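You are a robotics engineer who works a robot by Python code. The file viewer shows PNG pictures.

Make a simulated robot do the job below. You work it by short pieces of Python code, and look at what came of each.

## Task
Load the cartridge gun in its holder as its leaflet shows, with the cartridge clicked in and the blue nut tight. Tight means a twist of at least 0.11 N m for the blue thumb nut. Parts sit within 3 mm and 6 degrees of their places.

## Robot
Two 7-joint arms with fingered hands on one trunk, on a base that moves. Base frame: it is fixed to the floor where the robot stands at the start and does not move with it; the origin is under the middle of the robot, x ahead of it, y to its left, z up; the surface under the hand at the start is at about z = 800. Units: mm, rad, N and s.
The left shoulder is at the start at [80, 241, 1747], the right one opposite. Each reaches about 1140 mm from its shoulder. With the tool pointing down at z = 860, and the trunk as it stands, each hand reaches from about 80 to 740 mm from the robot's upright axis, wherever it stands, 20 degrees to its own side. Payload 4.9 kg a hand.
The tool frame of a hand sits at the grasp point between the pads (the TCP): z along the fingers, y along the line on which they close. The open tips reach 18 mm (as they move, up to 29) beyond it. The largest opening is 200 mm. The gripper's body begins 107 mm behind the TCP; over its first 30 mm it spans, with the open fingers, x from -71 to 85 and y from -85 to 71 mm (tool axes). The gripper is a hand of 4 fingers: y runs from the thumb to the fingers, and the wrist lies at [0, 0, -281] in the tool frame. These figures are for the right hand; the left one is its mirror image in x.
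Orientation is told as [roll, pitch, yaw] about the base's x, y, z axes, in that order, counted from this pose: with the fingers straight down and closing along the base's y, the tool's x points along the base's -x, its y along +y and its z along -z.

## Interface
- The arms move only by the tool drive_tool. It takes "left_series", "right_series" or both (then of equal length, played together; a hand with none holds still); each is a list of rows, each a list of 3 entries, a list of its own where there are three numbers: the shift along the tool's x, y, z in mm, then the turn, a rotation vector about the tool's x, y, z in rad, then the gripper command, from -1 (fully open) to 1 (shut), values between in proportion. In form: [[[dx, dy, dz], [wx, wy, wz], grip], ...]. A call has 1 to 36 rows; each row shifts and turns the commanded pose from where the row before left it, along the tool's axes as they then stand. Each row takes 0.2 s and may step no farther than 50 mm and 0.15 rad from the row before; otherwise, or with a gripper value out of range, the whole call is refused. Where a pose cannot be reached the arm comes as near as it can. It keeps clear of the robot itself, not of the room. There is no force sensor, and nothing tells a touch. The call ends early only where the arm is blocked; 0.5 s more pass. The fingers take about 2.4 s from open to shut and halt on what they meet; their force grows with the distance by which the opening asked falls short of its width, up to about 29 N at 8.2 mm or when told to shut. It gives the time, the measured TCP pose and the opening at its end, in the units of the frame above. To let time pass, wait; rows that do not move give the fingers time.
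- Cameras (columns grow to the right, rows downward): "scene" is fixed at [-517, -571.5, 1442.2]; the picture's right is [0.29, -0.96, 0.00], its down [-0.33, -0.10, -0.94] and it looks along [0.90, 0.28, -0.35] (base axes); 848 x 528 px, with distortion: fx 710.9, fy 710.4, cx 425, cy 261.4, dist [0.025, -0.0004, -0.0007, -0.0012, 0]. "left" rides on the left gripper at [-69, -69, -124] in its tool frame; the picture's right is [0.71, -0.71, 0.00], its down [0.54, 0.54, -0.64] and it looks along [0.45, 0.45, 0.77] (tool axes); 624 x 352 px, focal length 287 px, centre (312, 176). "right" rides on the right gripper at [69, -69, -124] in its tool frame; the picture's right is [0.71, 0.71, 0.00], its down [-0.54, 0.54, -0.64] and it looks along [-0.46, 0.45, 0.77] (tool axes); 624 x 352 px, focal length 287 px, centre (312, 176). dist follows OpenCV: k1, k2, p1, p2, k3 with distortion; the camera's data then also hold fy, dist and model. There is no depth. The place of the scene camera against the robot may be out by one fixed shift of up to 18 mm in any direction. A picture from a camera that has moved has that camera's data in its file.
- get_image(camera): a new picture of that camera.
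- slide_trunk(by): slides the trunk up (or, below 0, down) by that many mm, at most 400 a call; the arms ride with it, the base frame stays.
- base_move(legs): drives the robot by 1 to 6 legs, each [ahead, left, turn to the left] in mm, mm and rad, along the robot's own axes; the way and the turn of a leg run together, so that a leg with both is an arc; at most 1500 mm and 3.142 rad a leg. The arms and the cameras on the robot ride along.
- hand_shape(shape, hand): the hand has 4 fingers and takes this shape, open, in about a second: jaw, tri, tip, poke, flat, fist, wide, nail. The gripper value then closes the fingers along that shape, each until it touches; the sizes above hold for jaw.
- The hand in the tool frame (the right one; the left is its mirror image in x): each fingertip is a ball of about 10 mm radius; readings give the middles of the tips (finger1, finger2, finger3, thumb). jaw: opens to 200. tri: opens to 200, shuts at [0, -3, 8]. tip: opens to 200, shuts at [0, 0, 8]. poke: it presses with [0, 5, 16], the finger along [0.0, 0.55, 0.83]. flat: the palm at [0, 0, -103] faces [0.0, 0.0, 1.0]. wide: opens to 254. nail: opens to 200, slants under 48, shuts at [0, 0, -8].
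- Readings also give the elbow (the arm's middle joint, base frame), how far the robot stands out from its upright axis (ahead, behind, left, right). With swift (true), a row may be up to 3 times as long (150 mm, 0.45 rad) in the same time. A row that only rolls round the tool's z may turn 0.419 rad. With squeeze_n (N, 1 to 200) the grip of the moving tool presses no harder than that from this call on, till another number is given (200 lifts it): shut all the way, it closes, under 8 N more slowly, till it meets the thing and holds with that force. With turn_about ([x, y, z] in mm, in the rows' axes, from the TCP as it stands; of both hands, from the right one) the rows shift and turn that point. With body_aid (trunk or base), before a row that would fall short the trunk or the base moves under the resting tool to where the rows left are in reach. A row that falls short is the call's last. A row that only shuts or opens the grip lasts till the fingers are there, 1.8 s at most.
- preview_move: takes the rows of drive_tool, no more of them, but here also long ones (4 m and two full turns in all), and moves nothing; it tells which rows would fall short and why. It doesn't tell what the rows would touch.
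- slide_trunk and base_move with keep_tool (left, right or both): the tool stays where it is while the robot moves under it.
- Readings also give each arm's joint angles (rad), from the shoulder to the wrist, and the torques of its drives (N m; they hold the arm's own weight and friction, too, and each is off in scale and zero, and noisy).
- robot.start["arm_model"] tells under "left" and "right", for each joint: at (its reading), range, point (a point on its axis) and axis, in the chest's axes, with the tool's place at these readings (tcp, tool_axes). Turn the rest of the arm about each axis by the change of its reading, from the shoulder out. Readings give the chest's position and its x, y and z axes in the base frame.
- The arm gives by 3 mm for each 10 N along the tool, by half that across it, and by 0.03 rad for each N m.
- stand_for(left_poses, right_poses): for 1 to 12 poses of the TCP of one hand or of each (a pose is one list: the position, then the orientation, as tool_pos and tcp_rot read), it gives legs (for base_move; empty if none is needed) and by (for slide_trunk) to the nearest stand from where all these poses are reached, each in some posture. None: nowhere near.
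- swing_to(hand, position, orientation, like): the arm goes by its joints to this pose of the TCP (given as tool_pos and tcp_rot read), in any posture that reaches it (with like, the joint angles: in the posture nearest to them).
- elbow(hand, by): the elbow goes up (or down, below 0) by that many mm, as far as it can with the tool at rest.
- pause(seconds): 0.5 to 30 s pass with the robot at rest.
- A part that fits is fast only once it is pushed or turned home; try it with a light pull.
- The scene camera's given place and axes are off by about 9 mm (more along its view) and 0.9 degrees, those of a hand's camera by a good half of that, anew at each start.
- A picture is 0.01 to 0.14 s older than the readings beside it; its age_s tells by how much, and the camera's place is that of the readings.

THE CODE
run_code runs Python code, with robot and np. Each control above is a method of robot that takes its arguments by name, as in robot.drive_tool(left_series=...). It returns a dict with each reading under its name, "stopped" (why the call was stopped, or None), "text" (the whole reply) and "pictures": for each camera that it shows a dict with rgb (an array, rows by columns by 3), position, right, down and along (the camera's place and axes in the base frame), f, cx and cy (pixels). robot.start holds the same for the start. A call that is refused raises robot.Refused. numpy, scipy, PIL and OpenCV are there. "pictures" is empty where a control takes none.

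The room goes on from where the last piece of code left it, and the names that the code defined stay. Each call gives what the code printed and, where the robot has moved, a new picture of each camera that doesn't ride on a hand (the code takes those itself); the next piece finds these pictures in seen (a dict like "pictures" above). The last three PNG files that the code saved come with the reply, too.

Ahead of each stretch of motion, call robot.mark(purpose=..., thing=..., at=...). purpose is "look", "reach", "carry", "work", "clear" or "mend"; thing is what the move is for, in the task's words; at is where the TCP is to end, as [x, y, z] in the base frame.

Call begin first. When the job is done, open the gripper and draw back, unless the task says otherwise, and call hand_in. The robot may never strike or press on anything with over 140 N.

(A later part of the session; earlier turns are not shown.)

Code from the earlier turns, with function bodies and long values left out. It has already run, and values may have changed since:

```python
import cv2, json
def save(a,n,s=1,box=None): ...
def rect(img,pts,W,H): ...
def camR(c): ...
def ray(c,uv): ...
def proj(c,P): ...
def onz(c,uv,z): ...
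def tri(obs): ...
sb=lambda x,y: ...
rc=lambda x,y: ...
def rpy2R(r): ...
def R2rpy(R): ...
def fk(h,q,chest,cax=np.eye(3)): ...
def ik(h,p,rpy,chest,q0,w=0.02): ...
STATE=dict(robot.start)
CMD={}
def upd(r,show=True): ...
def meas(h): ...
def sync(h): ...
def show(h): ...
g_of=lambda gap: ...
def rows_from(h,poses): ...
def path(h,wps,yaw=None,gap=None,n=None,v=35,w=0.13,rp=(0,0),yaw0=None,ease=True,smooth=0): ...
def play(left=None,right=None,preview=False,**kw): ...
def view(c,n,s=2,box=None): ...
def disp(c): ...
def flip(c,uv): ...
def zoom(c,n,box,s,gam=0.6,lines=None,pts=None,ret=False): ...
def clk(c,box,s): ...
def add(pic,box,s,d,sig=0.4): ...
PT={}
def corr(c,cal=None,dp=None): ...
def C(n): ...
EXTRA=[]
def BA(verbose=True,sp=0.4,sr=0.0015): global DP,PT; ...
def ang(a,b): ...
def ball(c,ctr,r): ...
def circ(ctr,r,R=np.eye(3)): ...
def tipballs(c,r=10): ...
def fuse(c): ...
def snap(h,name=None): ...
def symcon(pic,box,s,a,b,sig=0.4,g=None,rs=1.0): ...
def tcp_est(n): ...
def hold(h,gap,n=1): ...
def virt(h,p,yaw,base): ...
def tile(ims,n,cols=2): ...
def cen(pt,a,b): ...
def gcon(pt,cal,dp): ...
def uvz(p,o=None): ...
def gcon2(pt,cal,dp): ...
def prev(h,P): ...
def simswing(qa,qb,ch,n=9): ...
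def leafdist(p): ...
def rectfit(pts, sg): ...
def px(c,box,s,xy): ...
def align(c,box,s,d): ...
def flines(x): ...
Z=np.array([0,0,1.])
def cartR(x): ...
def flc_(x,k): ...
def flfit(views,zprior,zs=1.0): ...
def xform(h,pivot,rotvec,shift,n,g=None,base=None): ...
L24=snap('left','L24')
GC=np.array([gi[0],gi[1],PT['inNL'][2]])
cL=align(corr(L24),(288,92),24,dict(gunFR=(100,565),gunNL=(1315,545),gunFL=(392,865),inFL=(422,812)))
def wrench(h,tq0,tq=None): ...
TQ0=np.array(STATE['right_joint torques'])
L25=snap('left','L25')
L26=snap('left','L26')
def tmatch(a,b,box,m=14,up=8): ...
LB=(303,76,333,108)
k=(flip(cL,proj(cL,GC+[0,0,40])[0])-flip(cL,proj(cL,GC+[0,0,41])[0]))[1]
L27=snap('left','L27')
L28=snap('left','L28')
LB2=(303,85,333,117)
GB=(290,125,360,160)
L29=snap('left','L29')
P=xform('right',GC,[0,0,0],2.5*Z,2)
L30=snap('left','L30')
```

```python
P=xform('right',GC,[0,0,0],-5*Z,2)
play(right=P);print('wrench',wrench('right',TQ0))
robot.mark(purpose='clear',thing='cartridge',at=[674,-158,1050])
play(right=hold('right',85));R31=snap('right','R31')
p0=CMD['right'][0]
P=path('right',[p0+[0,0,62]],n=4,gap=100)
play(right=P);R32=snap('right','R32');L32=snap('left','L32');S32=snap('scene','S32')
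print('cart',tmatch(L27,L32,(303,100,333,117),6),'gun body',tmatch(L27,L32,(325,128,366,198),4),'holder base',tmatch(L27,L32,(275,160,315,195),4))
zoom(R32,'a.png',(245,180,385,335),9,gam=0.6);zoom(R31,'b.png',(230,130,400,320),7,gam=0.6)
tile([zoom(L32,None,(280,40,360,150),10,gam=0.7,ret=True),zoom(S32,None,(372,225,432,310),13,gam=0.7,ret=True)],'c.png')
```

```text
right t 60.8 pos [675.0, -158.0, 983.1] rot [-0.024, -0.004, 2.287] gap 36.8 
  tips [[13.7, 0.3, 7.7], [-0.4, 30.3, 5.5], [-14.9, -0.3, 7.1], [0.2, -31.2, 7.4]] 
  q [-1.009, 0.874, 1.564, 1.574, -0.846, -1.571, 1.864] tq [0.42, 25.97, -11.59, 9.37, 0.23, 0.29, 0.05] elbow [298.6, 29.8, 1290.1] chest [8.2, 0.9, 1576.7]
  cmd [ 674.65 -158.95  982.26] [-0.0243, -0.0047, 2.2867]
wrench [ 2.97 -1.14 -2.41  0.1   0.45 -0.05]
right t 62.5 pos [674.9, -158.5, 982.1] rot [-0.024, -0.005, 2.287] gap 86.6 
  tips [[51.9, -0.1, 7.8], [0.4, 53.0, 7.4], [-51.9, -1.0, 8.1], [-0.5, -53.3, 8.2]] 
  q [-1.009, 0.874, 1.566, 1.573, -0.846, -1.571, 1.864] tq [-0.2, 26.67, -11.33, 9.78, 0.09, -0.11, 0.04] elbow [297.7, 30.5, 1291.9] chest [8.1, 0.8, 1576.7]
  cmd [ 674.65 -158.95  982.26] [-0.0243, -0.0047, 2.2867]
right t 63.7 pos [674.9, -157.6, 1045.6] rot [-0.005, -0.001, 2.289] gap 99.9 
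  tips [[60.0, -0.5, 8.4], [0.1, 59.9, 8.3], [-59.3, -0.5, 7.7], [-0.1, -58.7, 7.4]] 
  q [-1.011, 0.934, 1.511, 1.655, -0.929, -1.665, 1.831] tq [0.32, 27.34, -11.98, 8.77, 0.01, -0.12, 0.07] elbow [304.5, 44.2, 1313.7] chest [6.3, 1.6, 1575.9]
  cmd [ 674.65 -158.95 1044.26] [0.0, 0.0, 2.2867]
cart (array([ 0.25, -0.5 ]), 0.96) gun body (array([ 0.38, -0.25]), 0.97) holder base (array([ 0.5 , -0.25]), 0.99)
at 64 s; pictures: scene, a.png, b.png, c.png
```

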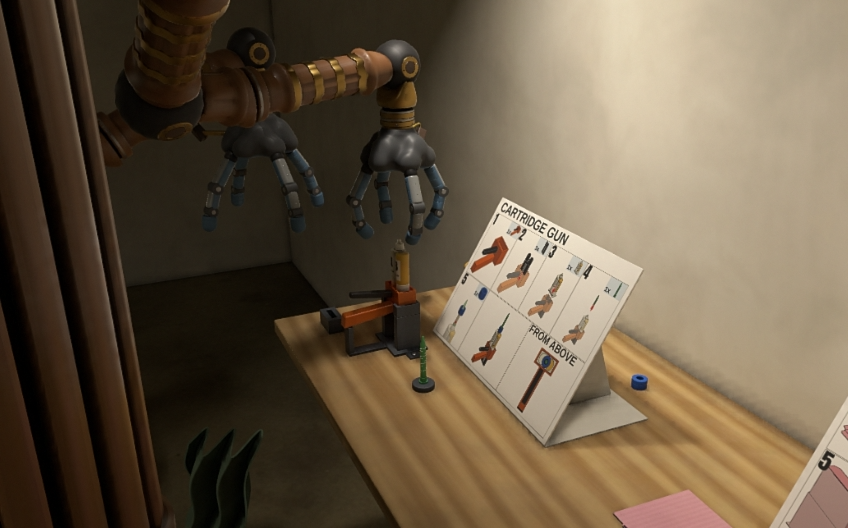

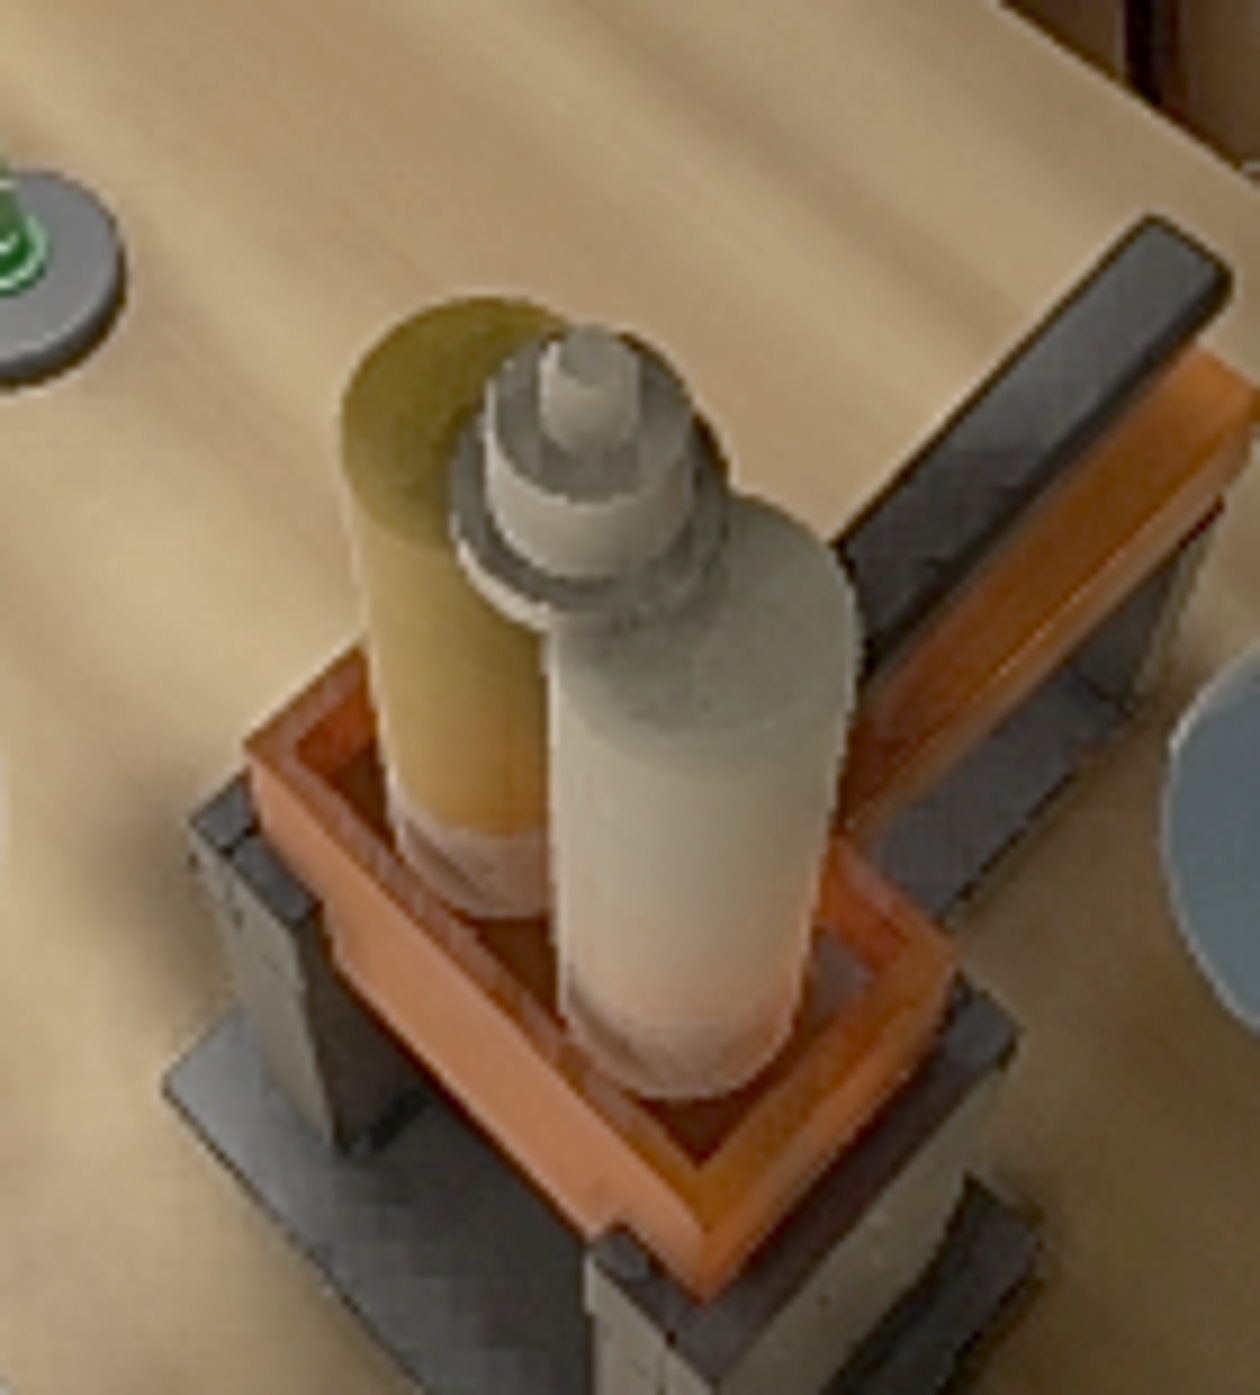

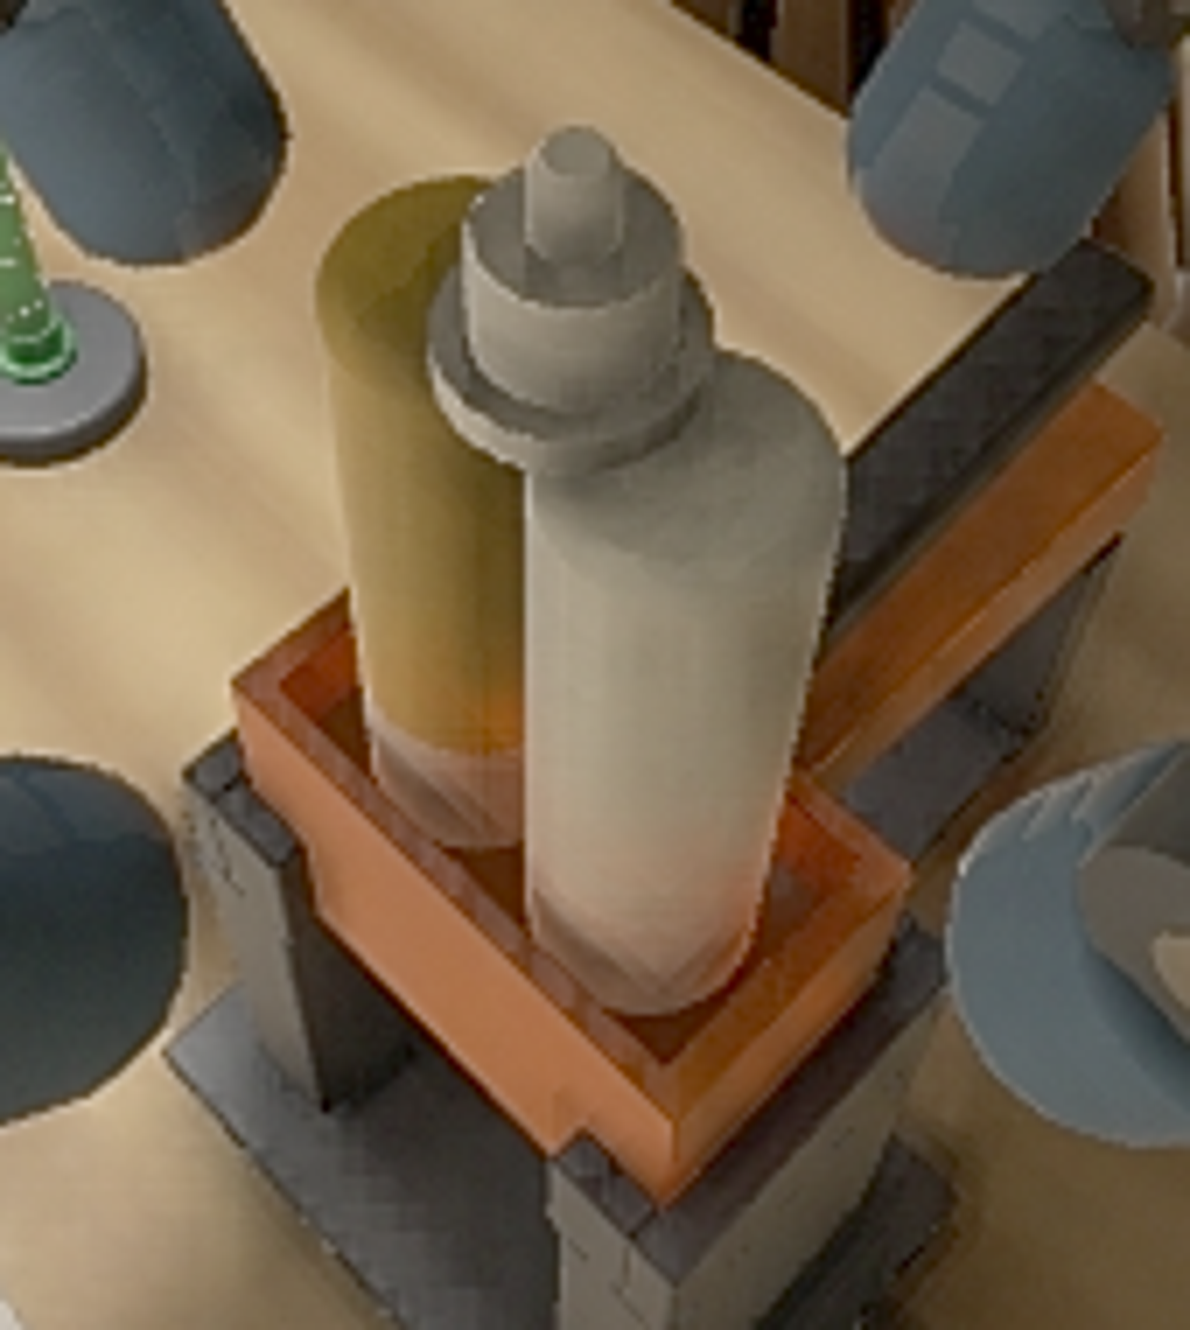

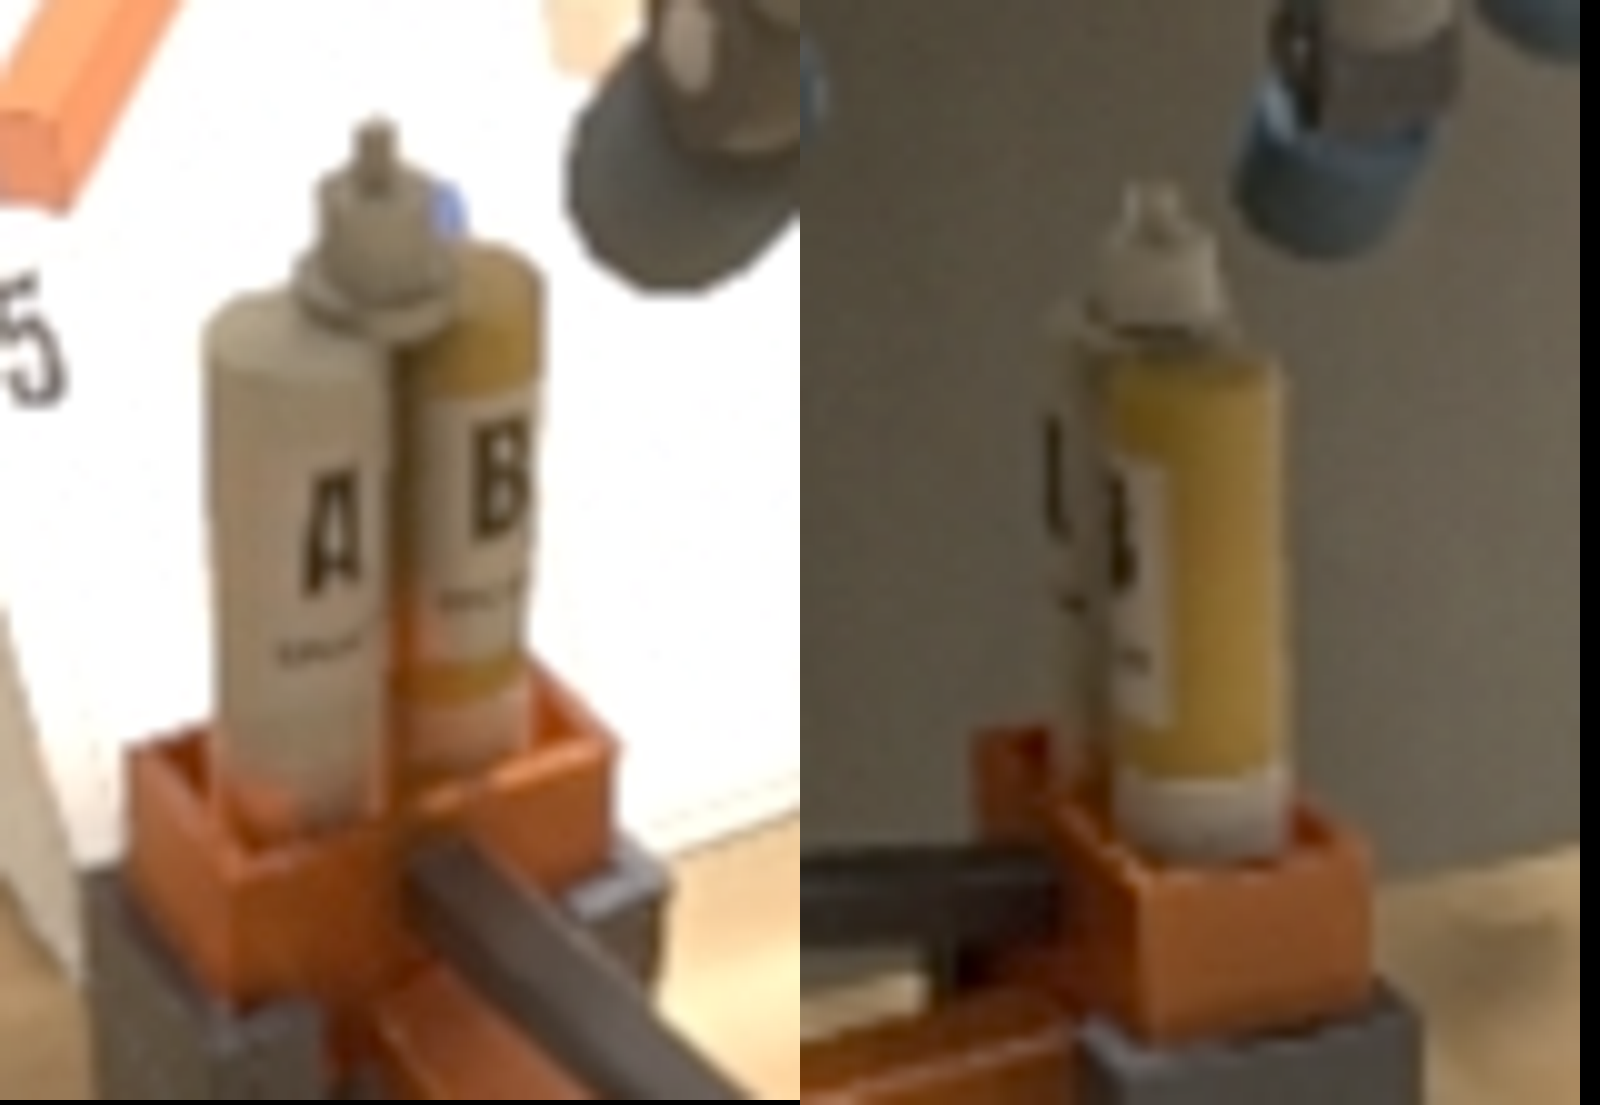

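```python
add('R32',(245,180),9,dict(ctip=(590,358),cneck=(590,417),gunNR=(243,745),gunFR=(708,1232),gunFL=(960,950),inFR=(700,1167),inNR=(293,748),baseNR=(160,1085)),0.5)
add('R31',(230,130),7,dict(ctip=(576,152),cneck=(572,230),gunNR=(230,680),gunFR=(673,1122),gunFL=(910,868),inFR=(665,1063),baseNR=(163,1050)),0.5)
add('L32',(280,40),10,dict(ctip=(375,130),gunFR=(125,748),gunNL=(622,742),gunFL=(237,878)),0.5)
add('S32',(372,225),13,dict(ctip=(350,190)),0.5)
EXTRA.append(lambda pt,cal,dp:(pt['ctip']-pt['cneck'])[:2]/0.15)
BA(verbose=['ct','cn','noz'],sp=0.8,sr=0.002);print(uvz(PT['ctip']),uvz(PT['cneck']))
nz=(PT['noztip']+PT['nozbase'])/2
robot.mark(purpose='reach',thing='green nozzle',at=[526,-248,873])
P=path('right',[(590,-210,1045),(nz[0],nz[1],990),(nz[0],nz[1],930)],yaw=-150,gap=90,smooth=2)
r=play(right=P,preview=True);assert r['text'].startswith('every row')
play(right=P);R33=snap('right','R33');L33=snap('left','L33');S33=snap('scene','S33')
zoom(corr(R33),'a.png',(230,170,400,345),8,gam=0.6,pts=[PT['noztip'],PT['nozbase']])
view(L33,'b.png',2)
```

```text
cost 117.3381146932249 802
left [-4.28  1.18  8.48] [-0.06  0.28  0.52] sd [0.28 0.98 1.09] [0.1  0.08 0.08]
right [-1.5   2.84 -3.72] [ 0.08  0.38 -0.15] sd [0.3  0.96 1.06] [0.09 0.08 0.08]
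scene [ 4.83 -2.61  9.71] [-0.28 -0.04  0.64] sd [3.   3.58 3.31] [0.14 0.13 0.15]
cneck [ 673.47 -157.77 1003.16] sd [0.61 0.36 1.55]
ctip [ 673.46 -157.75 1011.22] sd [0.6  0.36 1.46]
nozbase [ 525.7  -249.28  808.71] sd [0.65 0.62 1.71]
noztip [ 527.41 -248.13  893.96] sd [0.95 0.74 2.01]
  resid L7 gunNL [0.11 0.96]
[-0.13  0.08 93.47] [-0.14  0.05 85.4 ]
every row is in reach
right fingertips at the last pose, as now bent (base frame): [[578.0, -218.0, 922.0], [557.0, -300.0, 922.0], [475.0, -278.0, 922.0], [497.0, -197.0, 922.0]]
right t 67.0 pos [525.6, -248.5, 929.3] rot [-0.001, 0.001, -2.613] gap 88.7 
  tips [[55.2, 0.4, 7.9], [-0.3, 55.3, 7.4], [-55.4, 0.2, 7.9], [0.1, -54.7, 8.6]] 
  q [-1.368, 0.492, 1.801, 1.885, -0.482, -1.74, 0.494] tq [0.41, 11.78, -7.08, 12.92, 0.04, -0.24, 0.07] elbow [159.6, -49.2, 1178.0] chest [5.4, 1.6, 1576.2]
  cmd [ 526.55 -248.7   930.  ] [0.0, 0.0, -2.618]
at 67 s; pictures: scene, a.png, b.png
```

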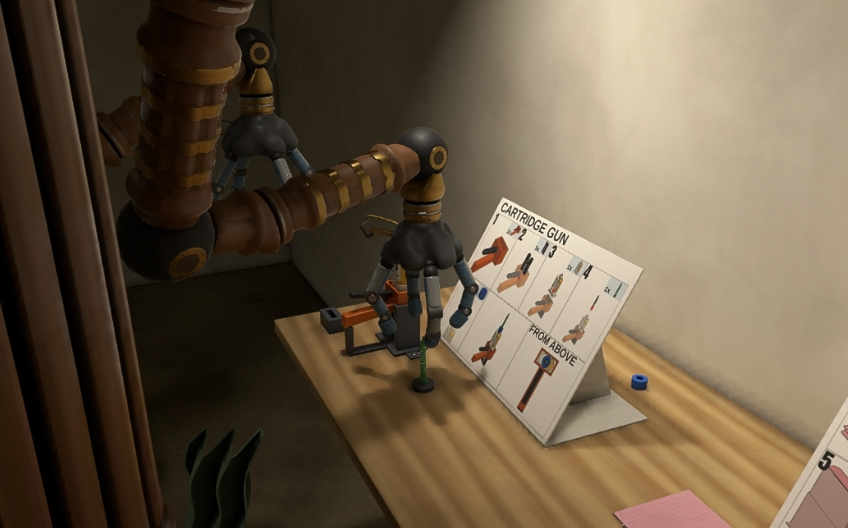

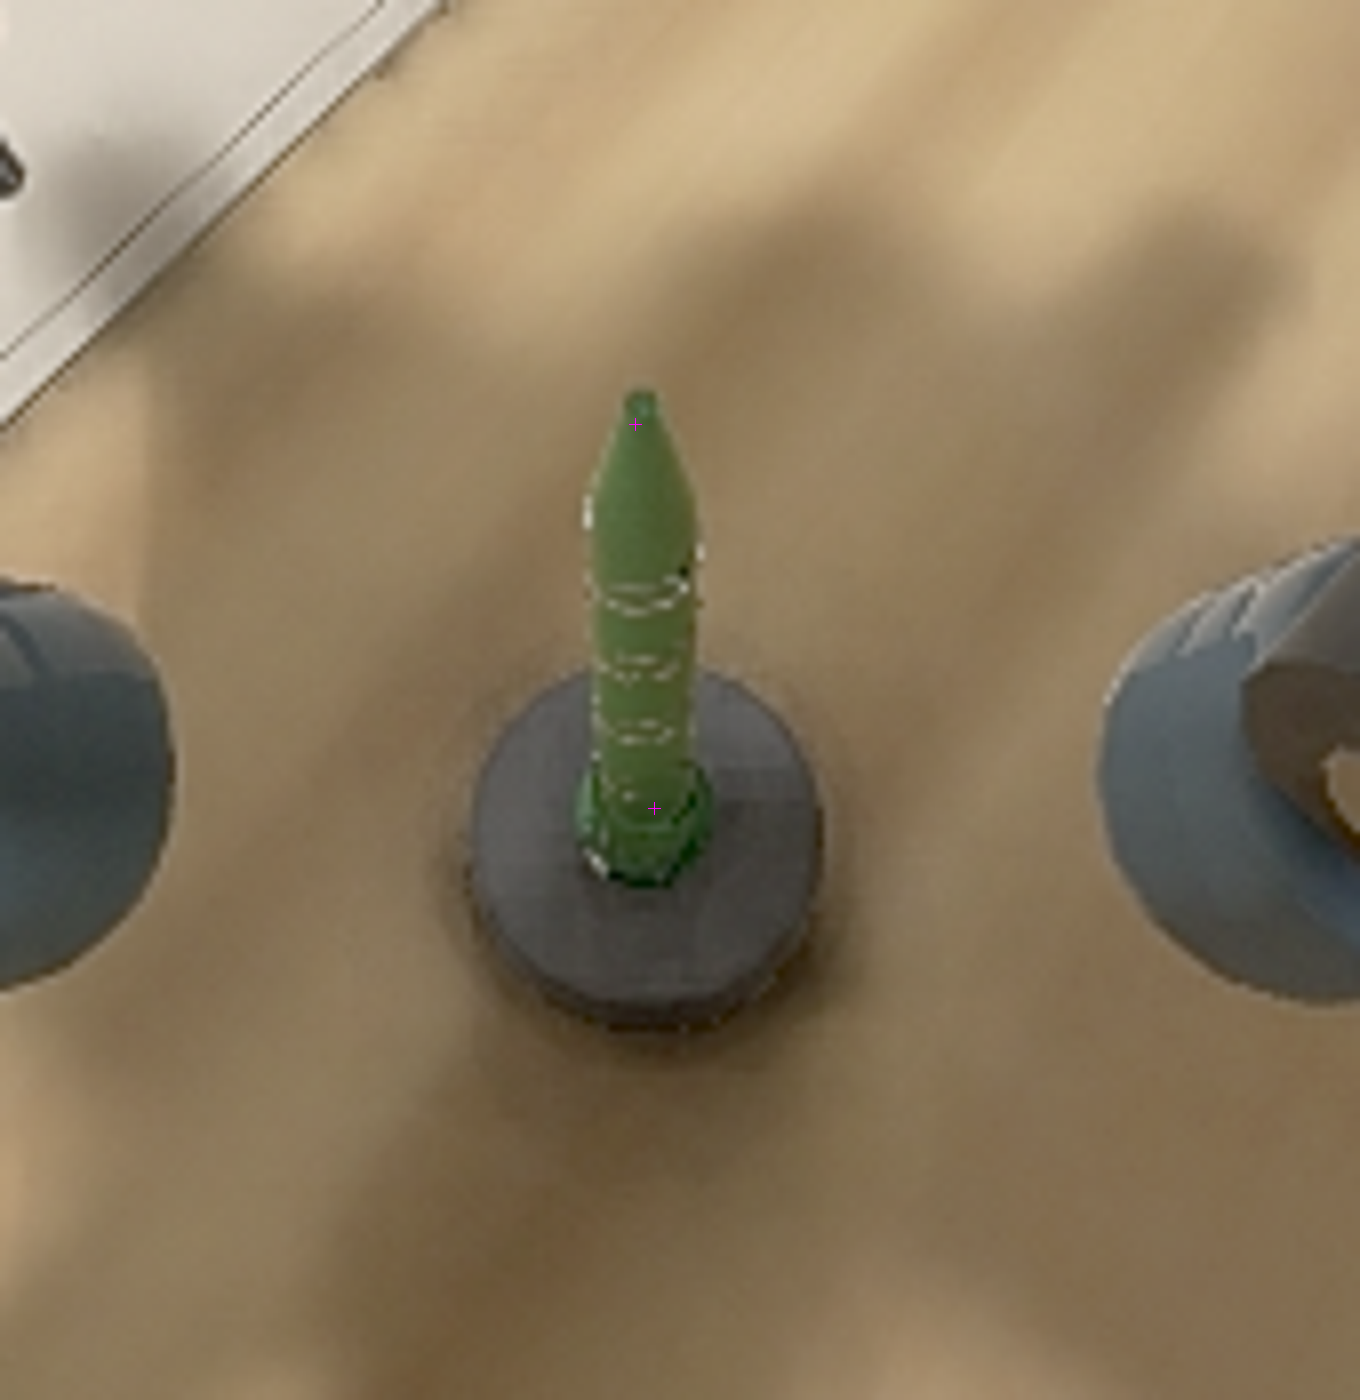

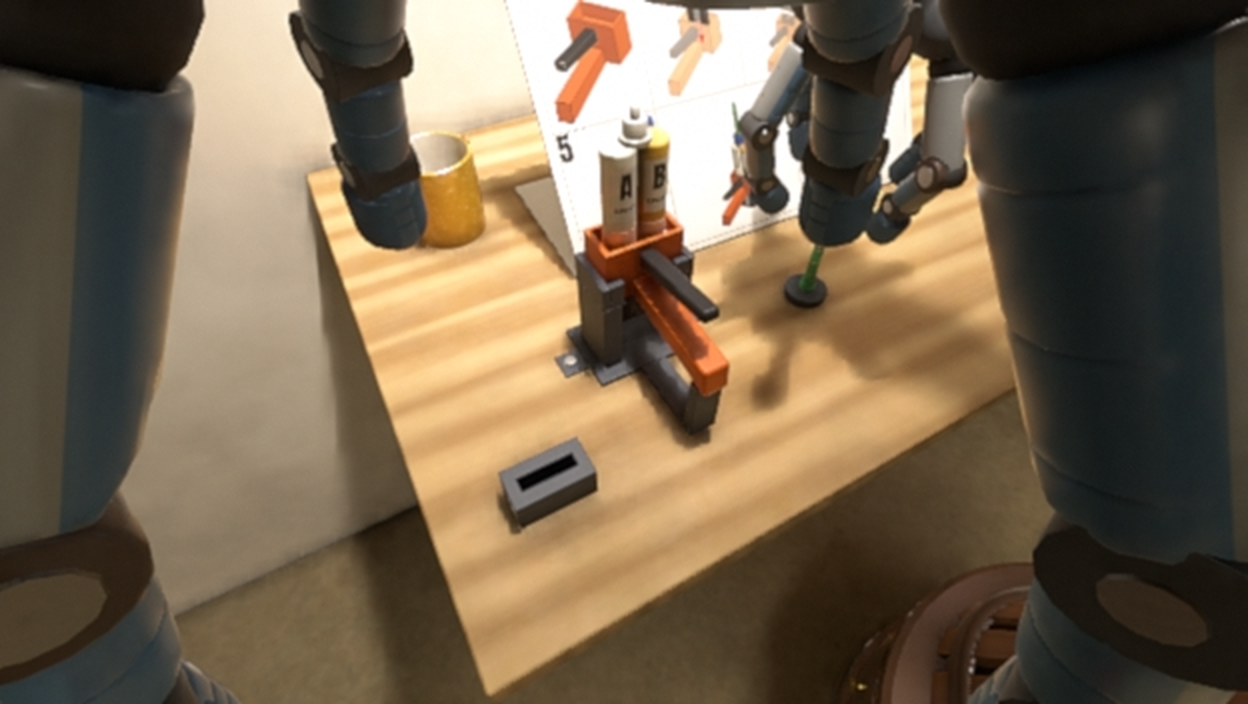

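```python
add('R33',(230,170),8,dict(noztip=(641,403),nozbase=(645,820)),0.4)
BA(verbose=['noz'],sp=0.8,sr=0.002)
p,R=tcp_est('R33');print(p,p-CMD['right'][0])
nz=0.65*PT['noztip']+0.35*PT['nozbase'];t=np.array([nz[0],nz[1],872.])-(p-CMD['right'][0])*0.8
P=path('right',[t],gap=40,n=6);r=play(right=P,preview=True);assert r['text'].startswith('every row')
play(right=P);R34=snap('right','R34');S34=snap('scene','S34')
c=corr(R34);zoom(c,'a.png',(220,110,410,310),7,gam=0.6,pts=[PT['noztip'],PT['nozbase']],lines=tipballs(c))
zoom(S34,'b.png',(370,290,480,400),9)
```

```text
cost 119.36760803285625 812
left [-4.31  1.27  8.56] [-0.05  0.29  0.53] sd [0.28 0.99 1.1 ] [0.1  0.08 0.08]
right [-1.49  2.83 -3.68] [ 0.06  0.37 -0.16] sd [0.3  0.97 1.06] [0.09 0.08 0.08]
scene [ 5.3  -3.07 10.28] [-0.29 -0.06  0.64] sd [2.93 3.67 3.31] [0.15 0.12 0.15]
nozbase [ 526.31 -248.87  808.27] sd [0.54 0.53 1.71]
noztip [ 526.34 -248.93  896.16] sd [0.51 0.47 1.62]
  resid L7 gunNL [0.11 0.96]
[ 525.54 -248.64  929.53] [-1.01  0.06 -0.47]
every row is in reach
right fingertips at the last pose, as now bent (base frame): [[575.0, -221.0, 864.0], [555.0, -296.0, 864.0], [480.0, -276.0, 864.0], [500.0, -201.0, 863.0]]
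right t 68.7 pos [527.2, -248.9, 872.3] rot [-0.003, 0.0, -2.618] gap 47.0 
  tips [[30.7, 0.4, 7.1], [0.1, 31.4, 7.0], [-30.5, -0.3, 7.1], [-0.6, -32.9, 9.3]] 
  q [-1.379, 0.476, 1.852, 1.761, -0.454, -1.613, 0.52] tq [-0.43, 10.74, -6.2, 12.91, 0.09, -0.1, 0.0] elbow [155.2, -56.6, 1172.3] chest [5.7, 1.7, 1576.2]
  cmd [ 527.14 -248.96  872.37] [0.0, 0.0, -2.618]
at 69 s; pictures: scene, a.png, b.png
```

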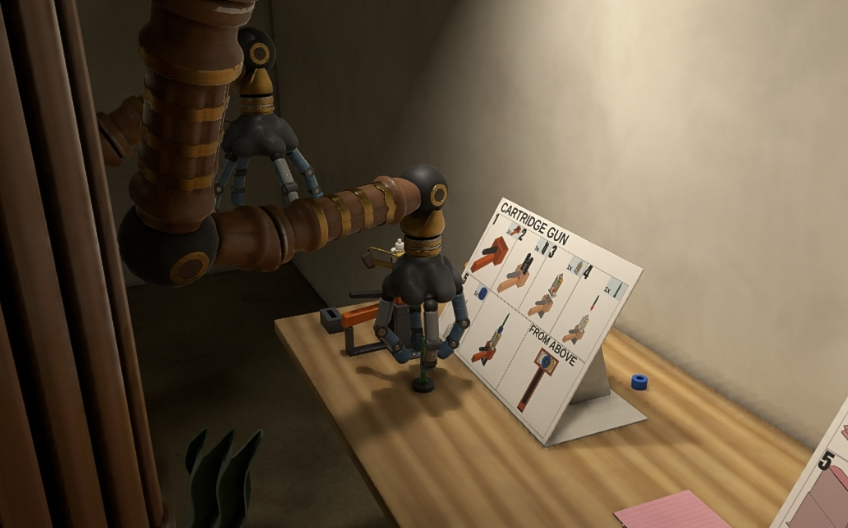

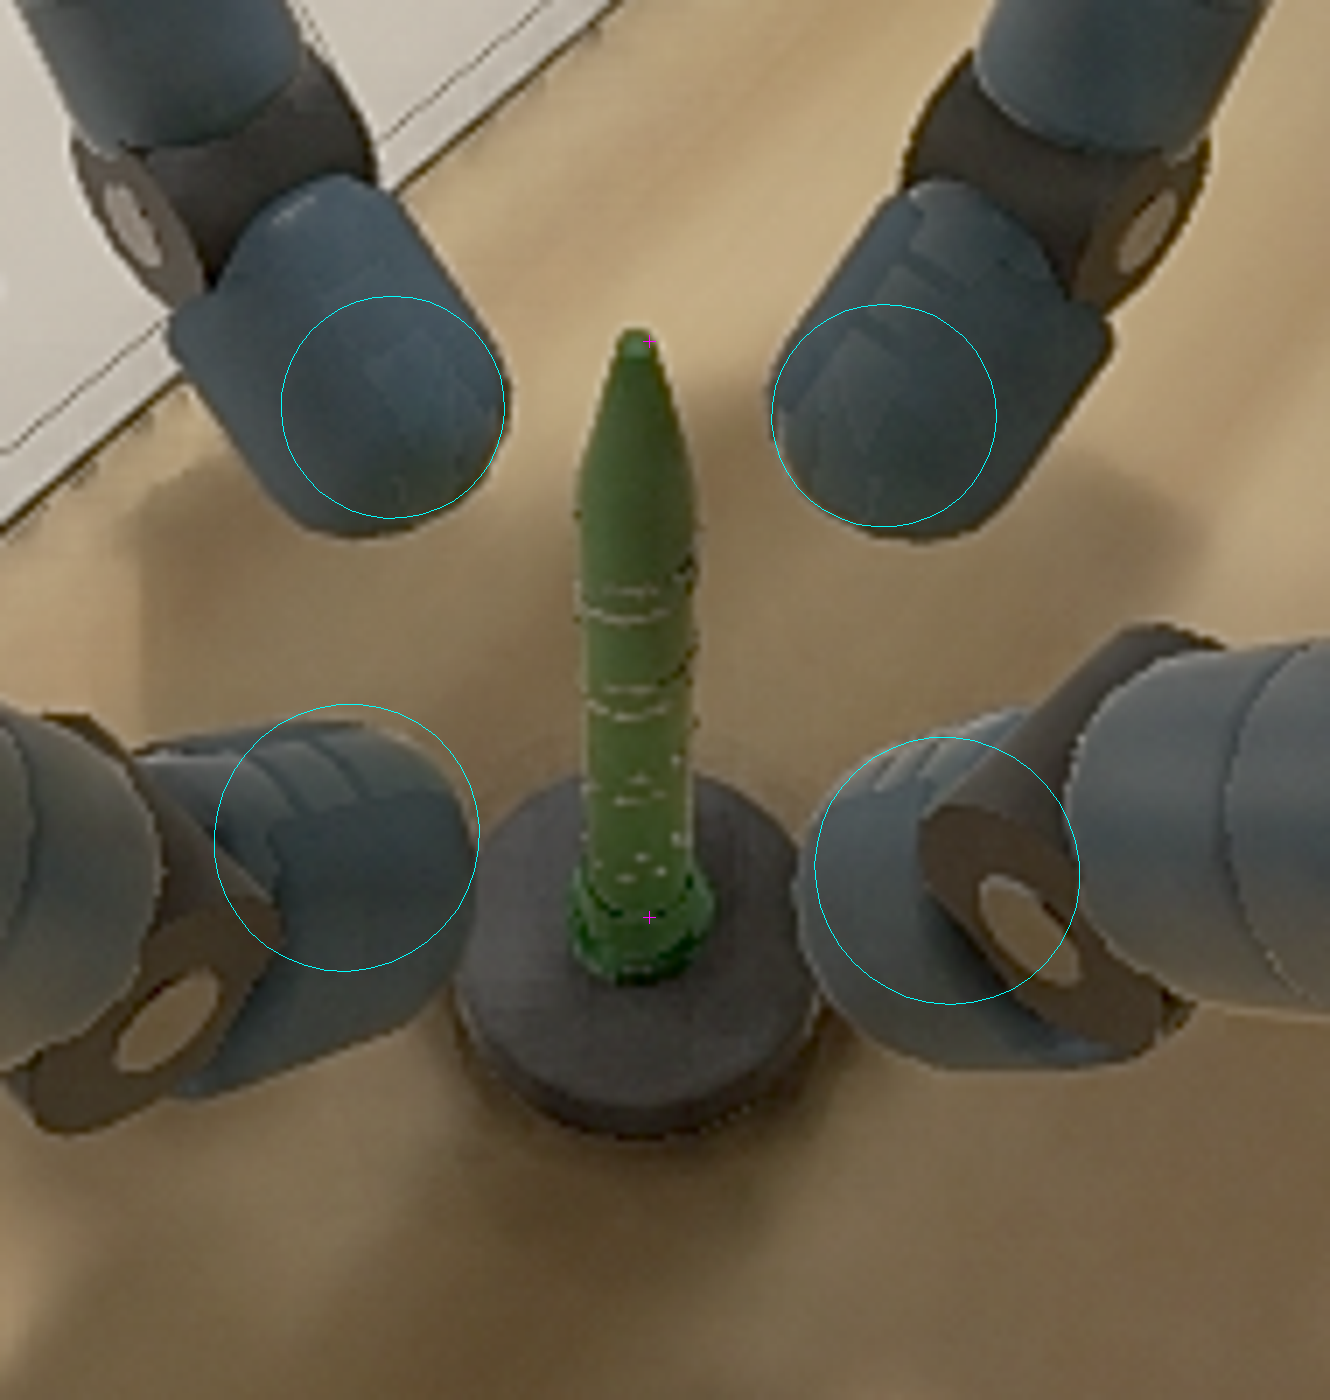

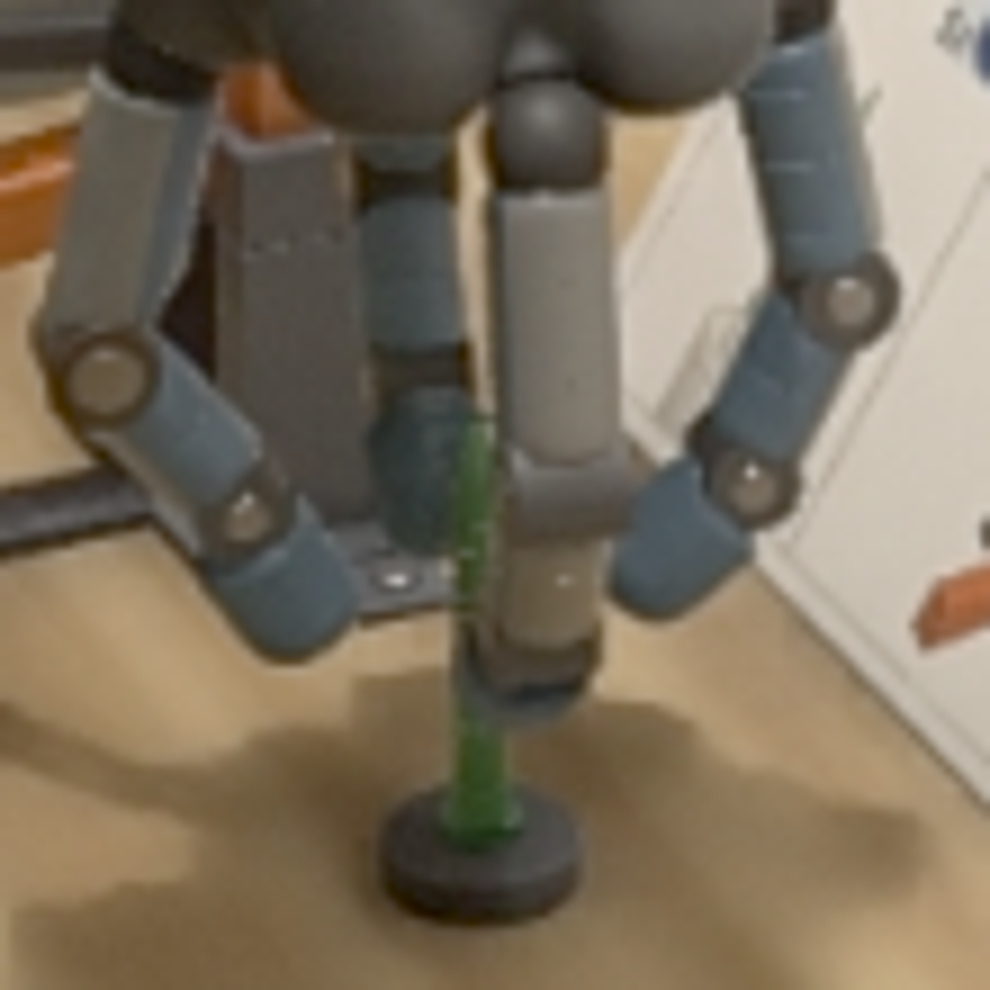

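```python
add('R34',(220,110),7,dict(noztip=(636,345),nozbase=(640,912)),0.4)
play(right=hold('right',0,2),squeeze_n=10);R35=snap('right','R35');S35=snap('scene','S35')
c=corr(R35);zoom(c,'a.png',(220,110,410,310),7,gam=0.6,pts=[PT['noztip'],PT['nozbase']])
zoom(S35,'b.png',(370,290,480,400),9)
```

```text
right t 71.0 pos [527.1, -249.0, 872.4] rot [-0.001, 0.0, -2.618] gap 7.0 
  tips [[12.5, -0.4, 8.1], [0.1, 11.9, 8.4], [-11.9, 0.2, 7.9], [0.3, -11.6, 7.3]] 
  q [-1.379, 0.476, 1.852, 1.761, -0.452, -1.613, 0.52] tq [0.0, 10.61, -6.48, 13.02, 0.04, -0.12, 0.03] elbow [155.2, -56.6, 1172.3] chest [5.6, 1.7, 1576.2]
  cmd [ 527.14 -248.96  872.37] [0.0, 0.0, -2.618]
at 71 s; pictures: scene, a.png, b.png
```

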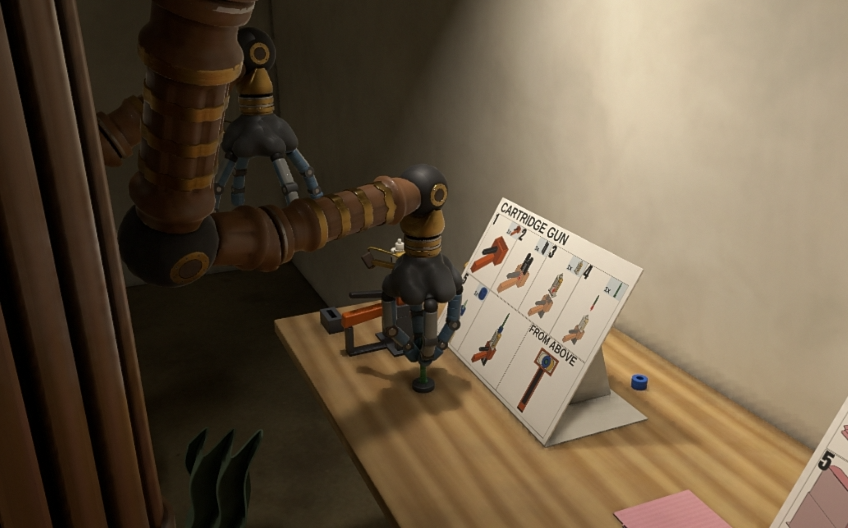

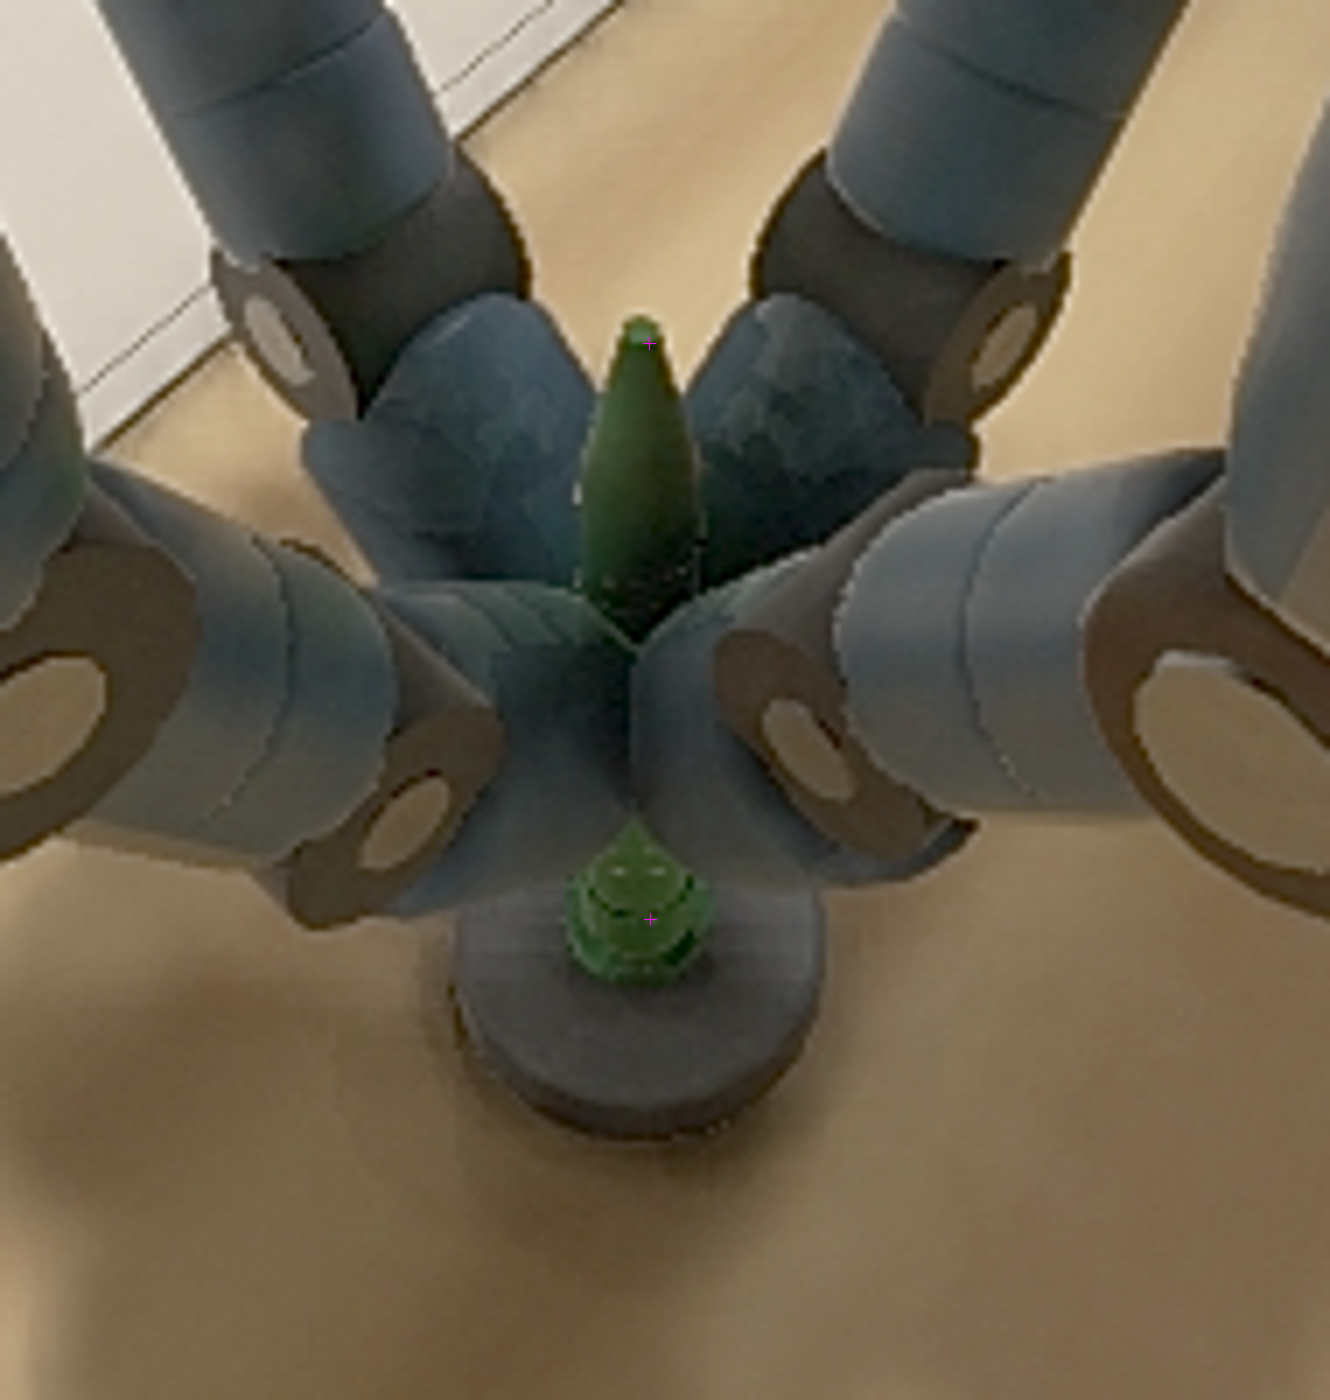

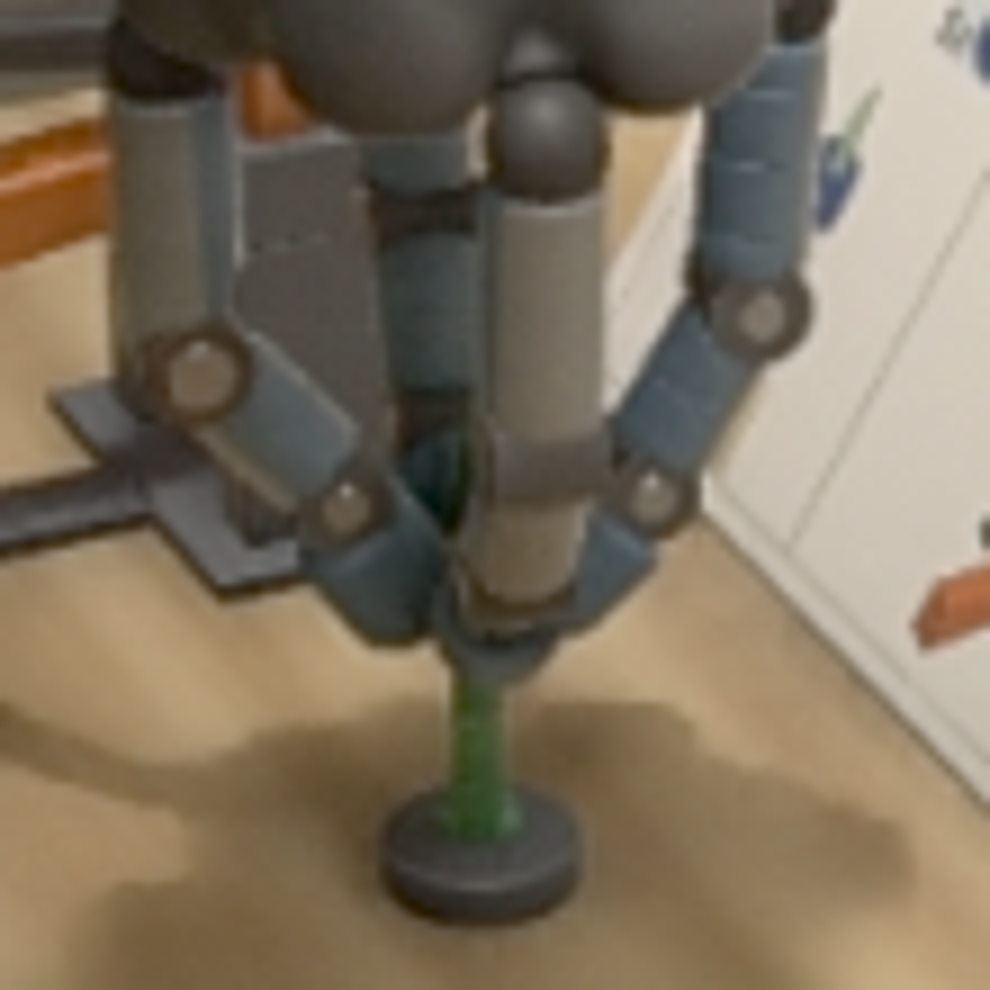

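```python
robot.mark(purpose='carry',thing='green nozzle',at=[673.5,-157.8,1069])
p0=CMD['right'][0];TQ0=np.array(STATE['right_joint torques'])
P=[(p0+[0,0,dz],CMD['right'][1],1.) for dz in(5,13,24,40)]
play(right=P);R36=snap('right','R36');S36=snap('scene','S36')
zoom(R36,'a.png',(220,130,410,330),7,gam=0.6)
zoom(S36,'b.png',(370,290,480,400),9)
p0=CMD['right'][0];ct=PT['ctip']
PN=path('right',[p0+[0,0,90],(600,-205,1105),(ct[0]-12,ct[1]-7,1105),(ct[0],ct[1],1087)],yaw=-50,smooth=2);print(len(PN));play(right=PN,preview=True)
```

```text
right t 72.2 pos [527.5, -248.8, 911.2] rot [-0.001, 0.002, -2.616] gap 7.0 
  tips [[12.5, -0.4, 8.1], [0.1, 11.9, 8.4], [-11.9, 0.2, 7.9], [0.3, -11.6, 7.3]] 
  q [-1.372, 0.494, 1.82, 1.848, -0.476, -1.698, 0.499] tq [0.54, 10.96, -6.83, 12.5, -0.04, -0.17, 0.06] elbow [158.4, -48.2, 1176.6] chest [5.6, 1.8, 1576.2]
  cmd [ 527.14 -248.96  912.37] [0.0, 0.0, -2.618]
18
every row is in reach
right fingertips at the last pose, as now bent (base frame): [[666.0, -148.0, 1079.0], [683.0, -150.0, 1079.0], [681.0, -167.0, 1079.0], [664.0, -165.0, 1080.0]]
at 72 s; pictures: scene, a.png, b.png
```

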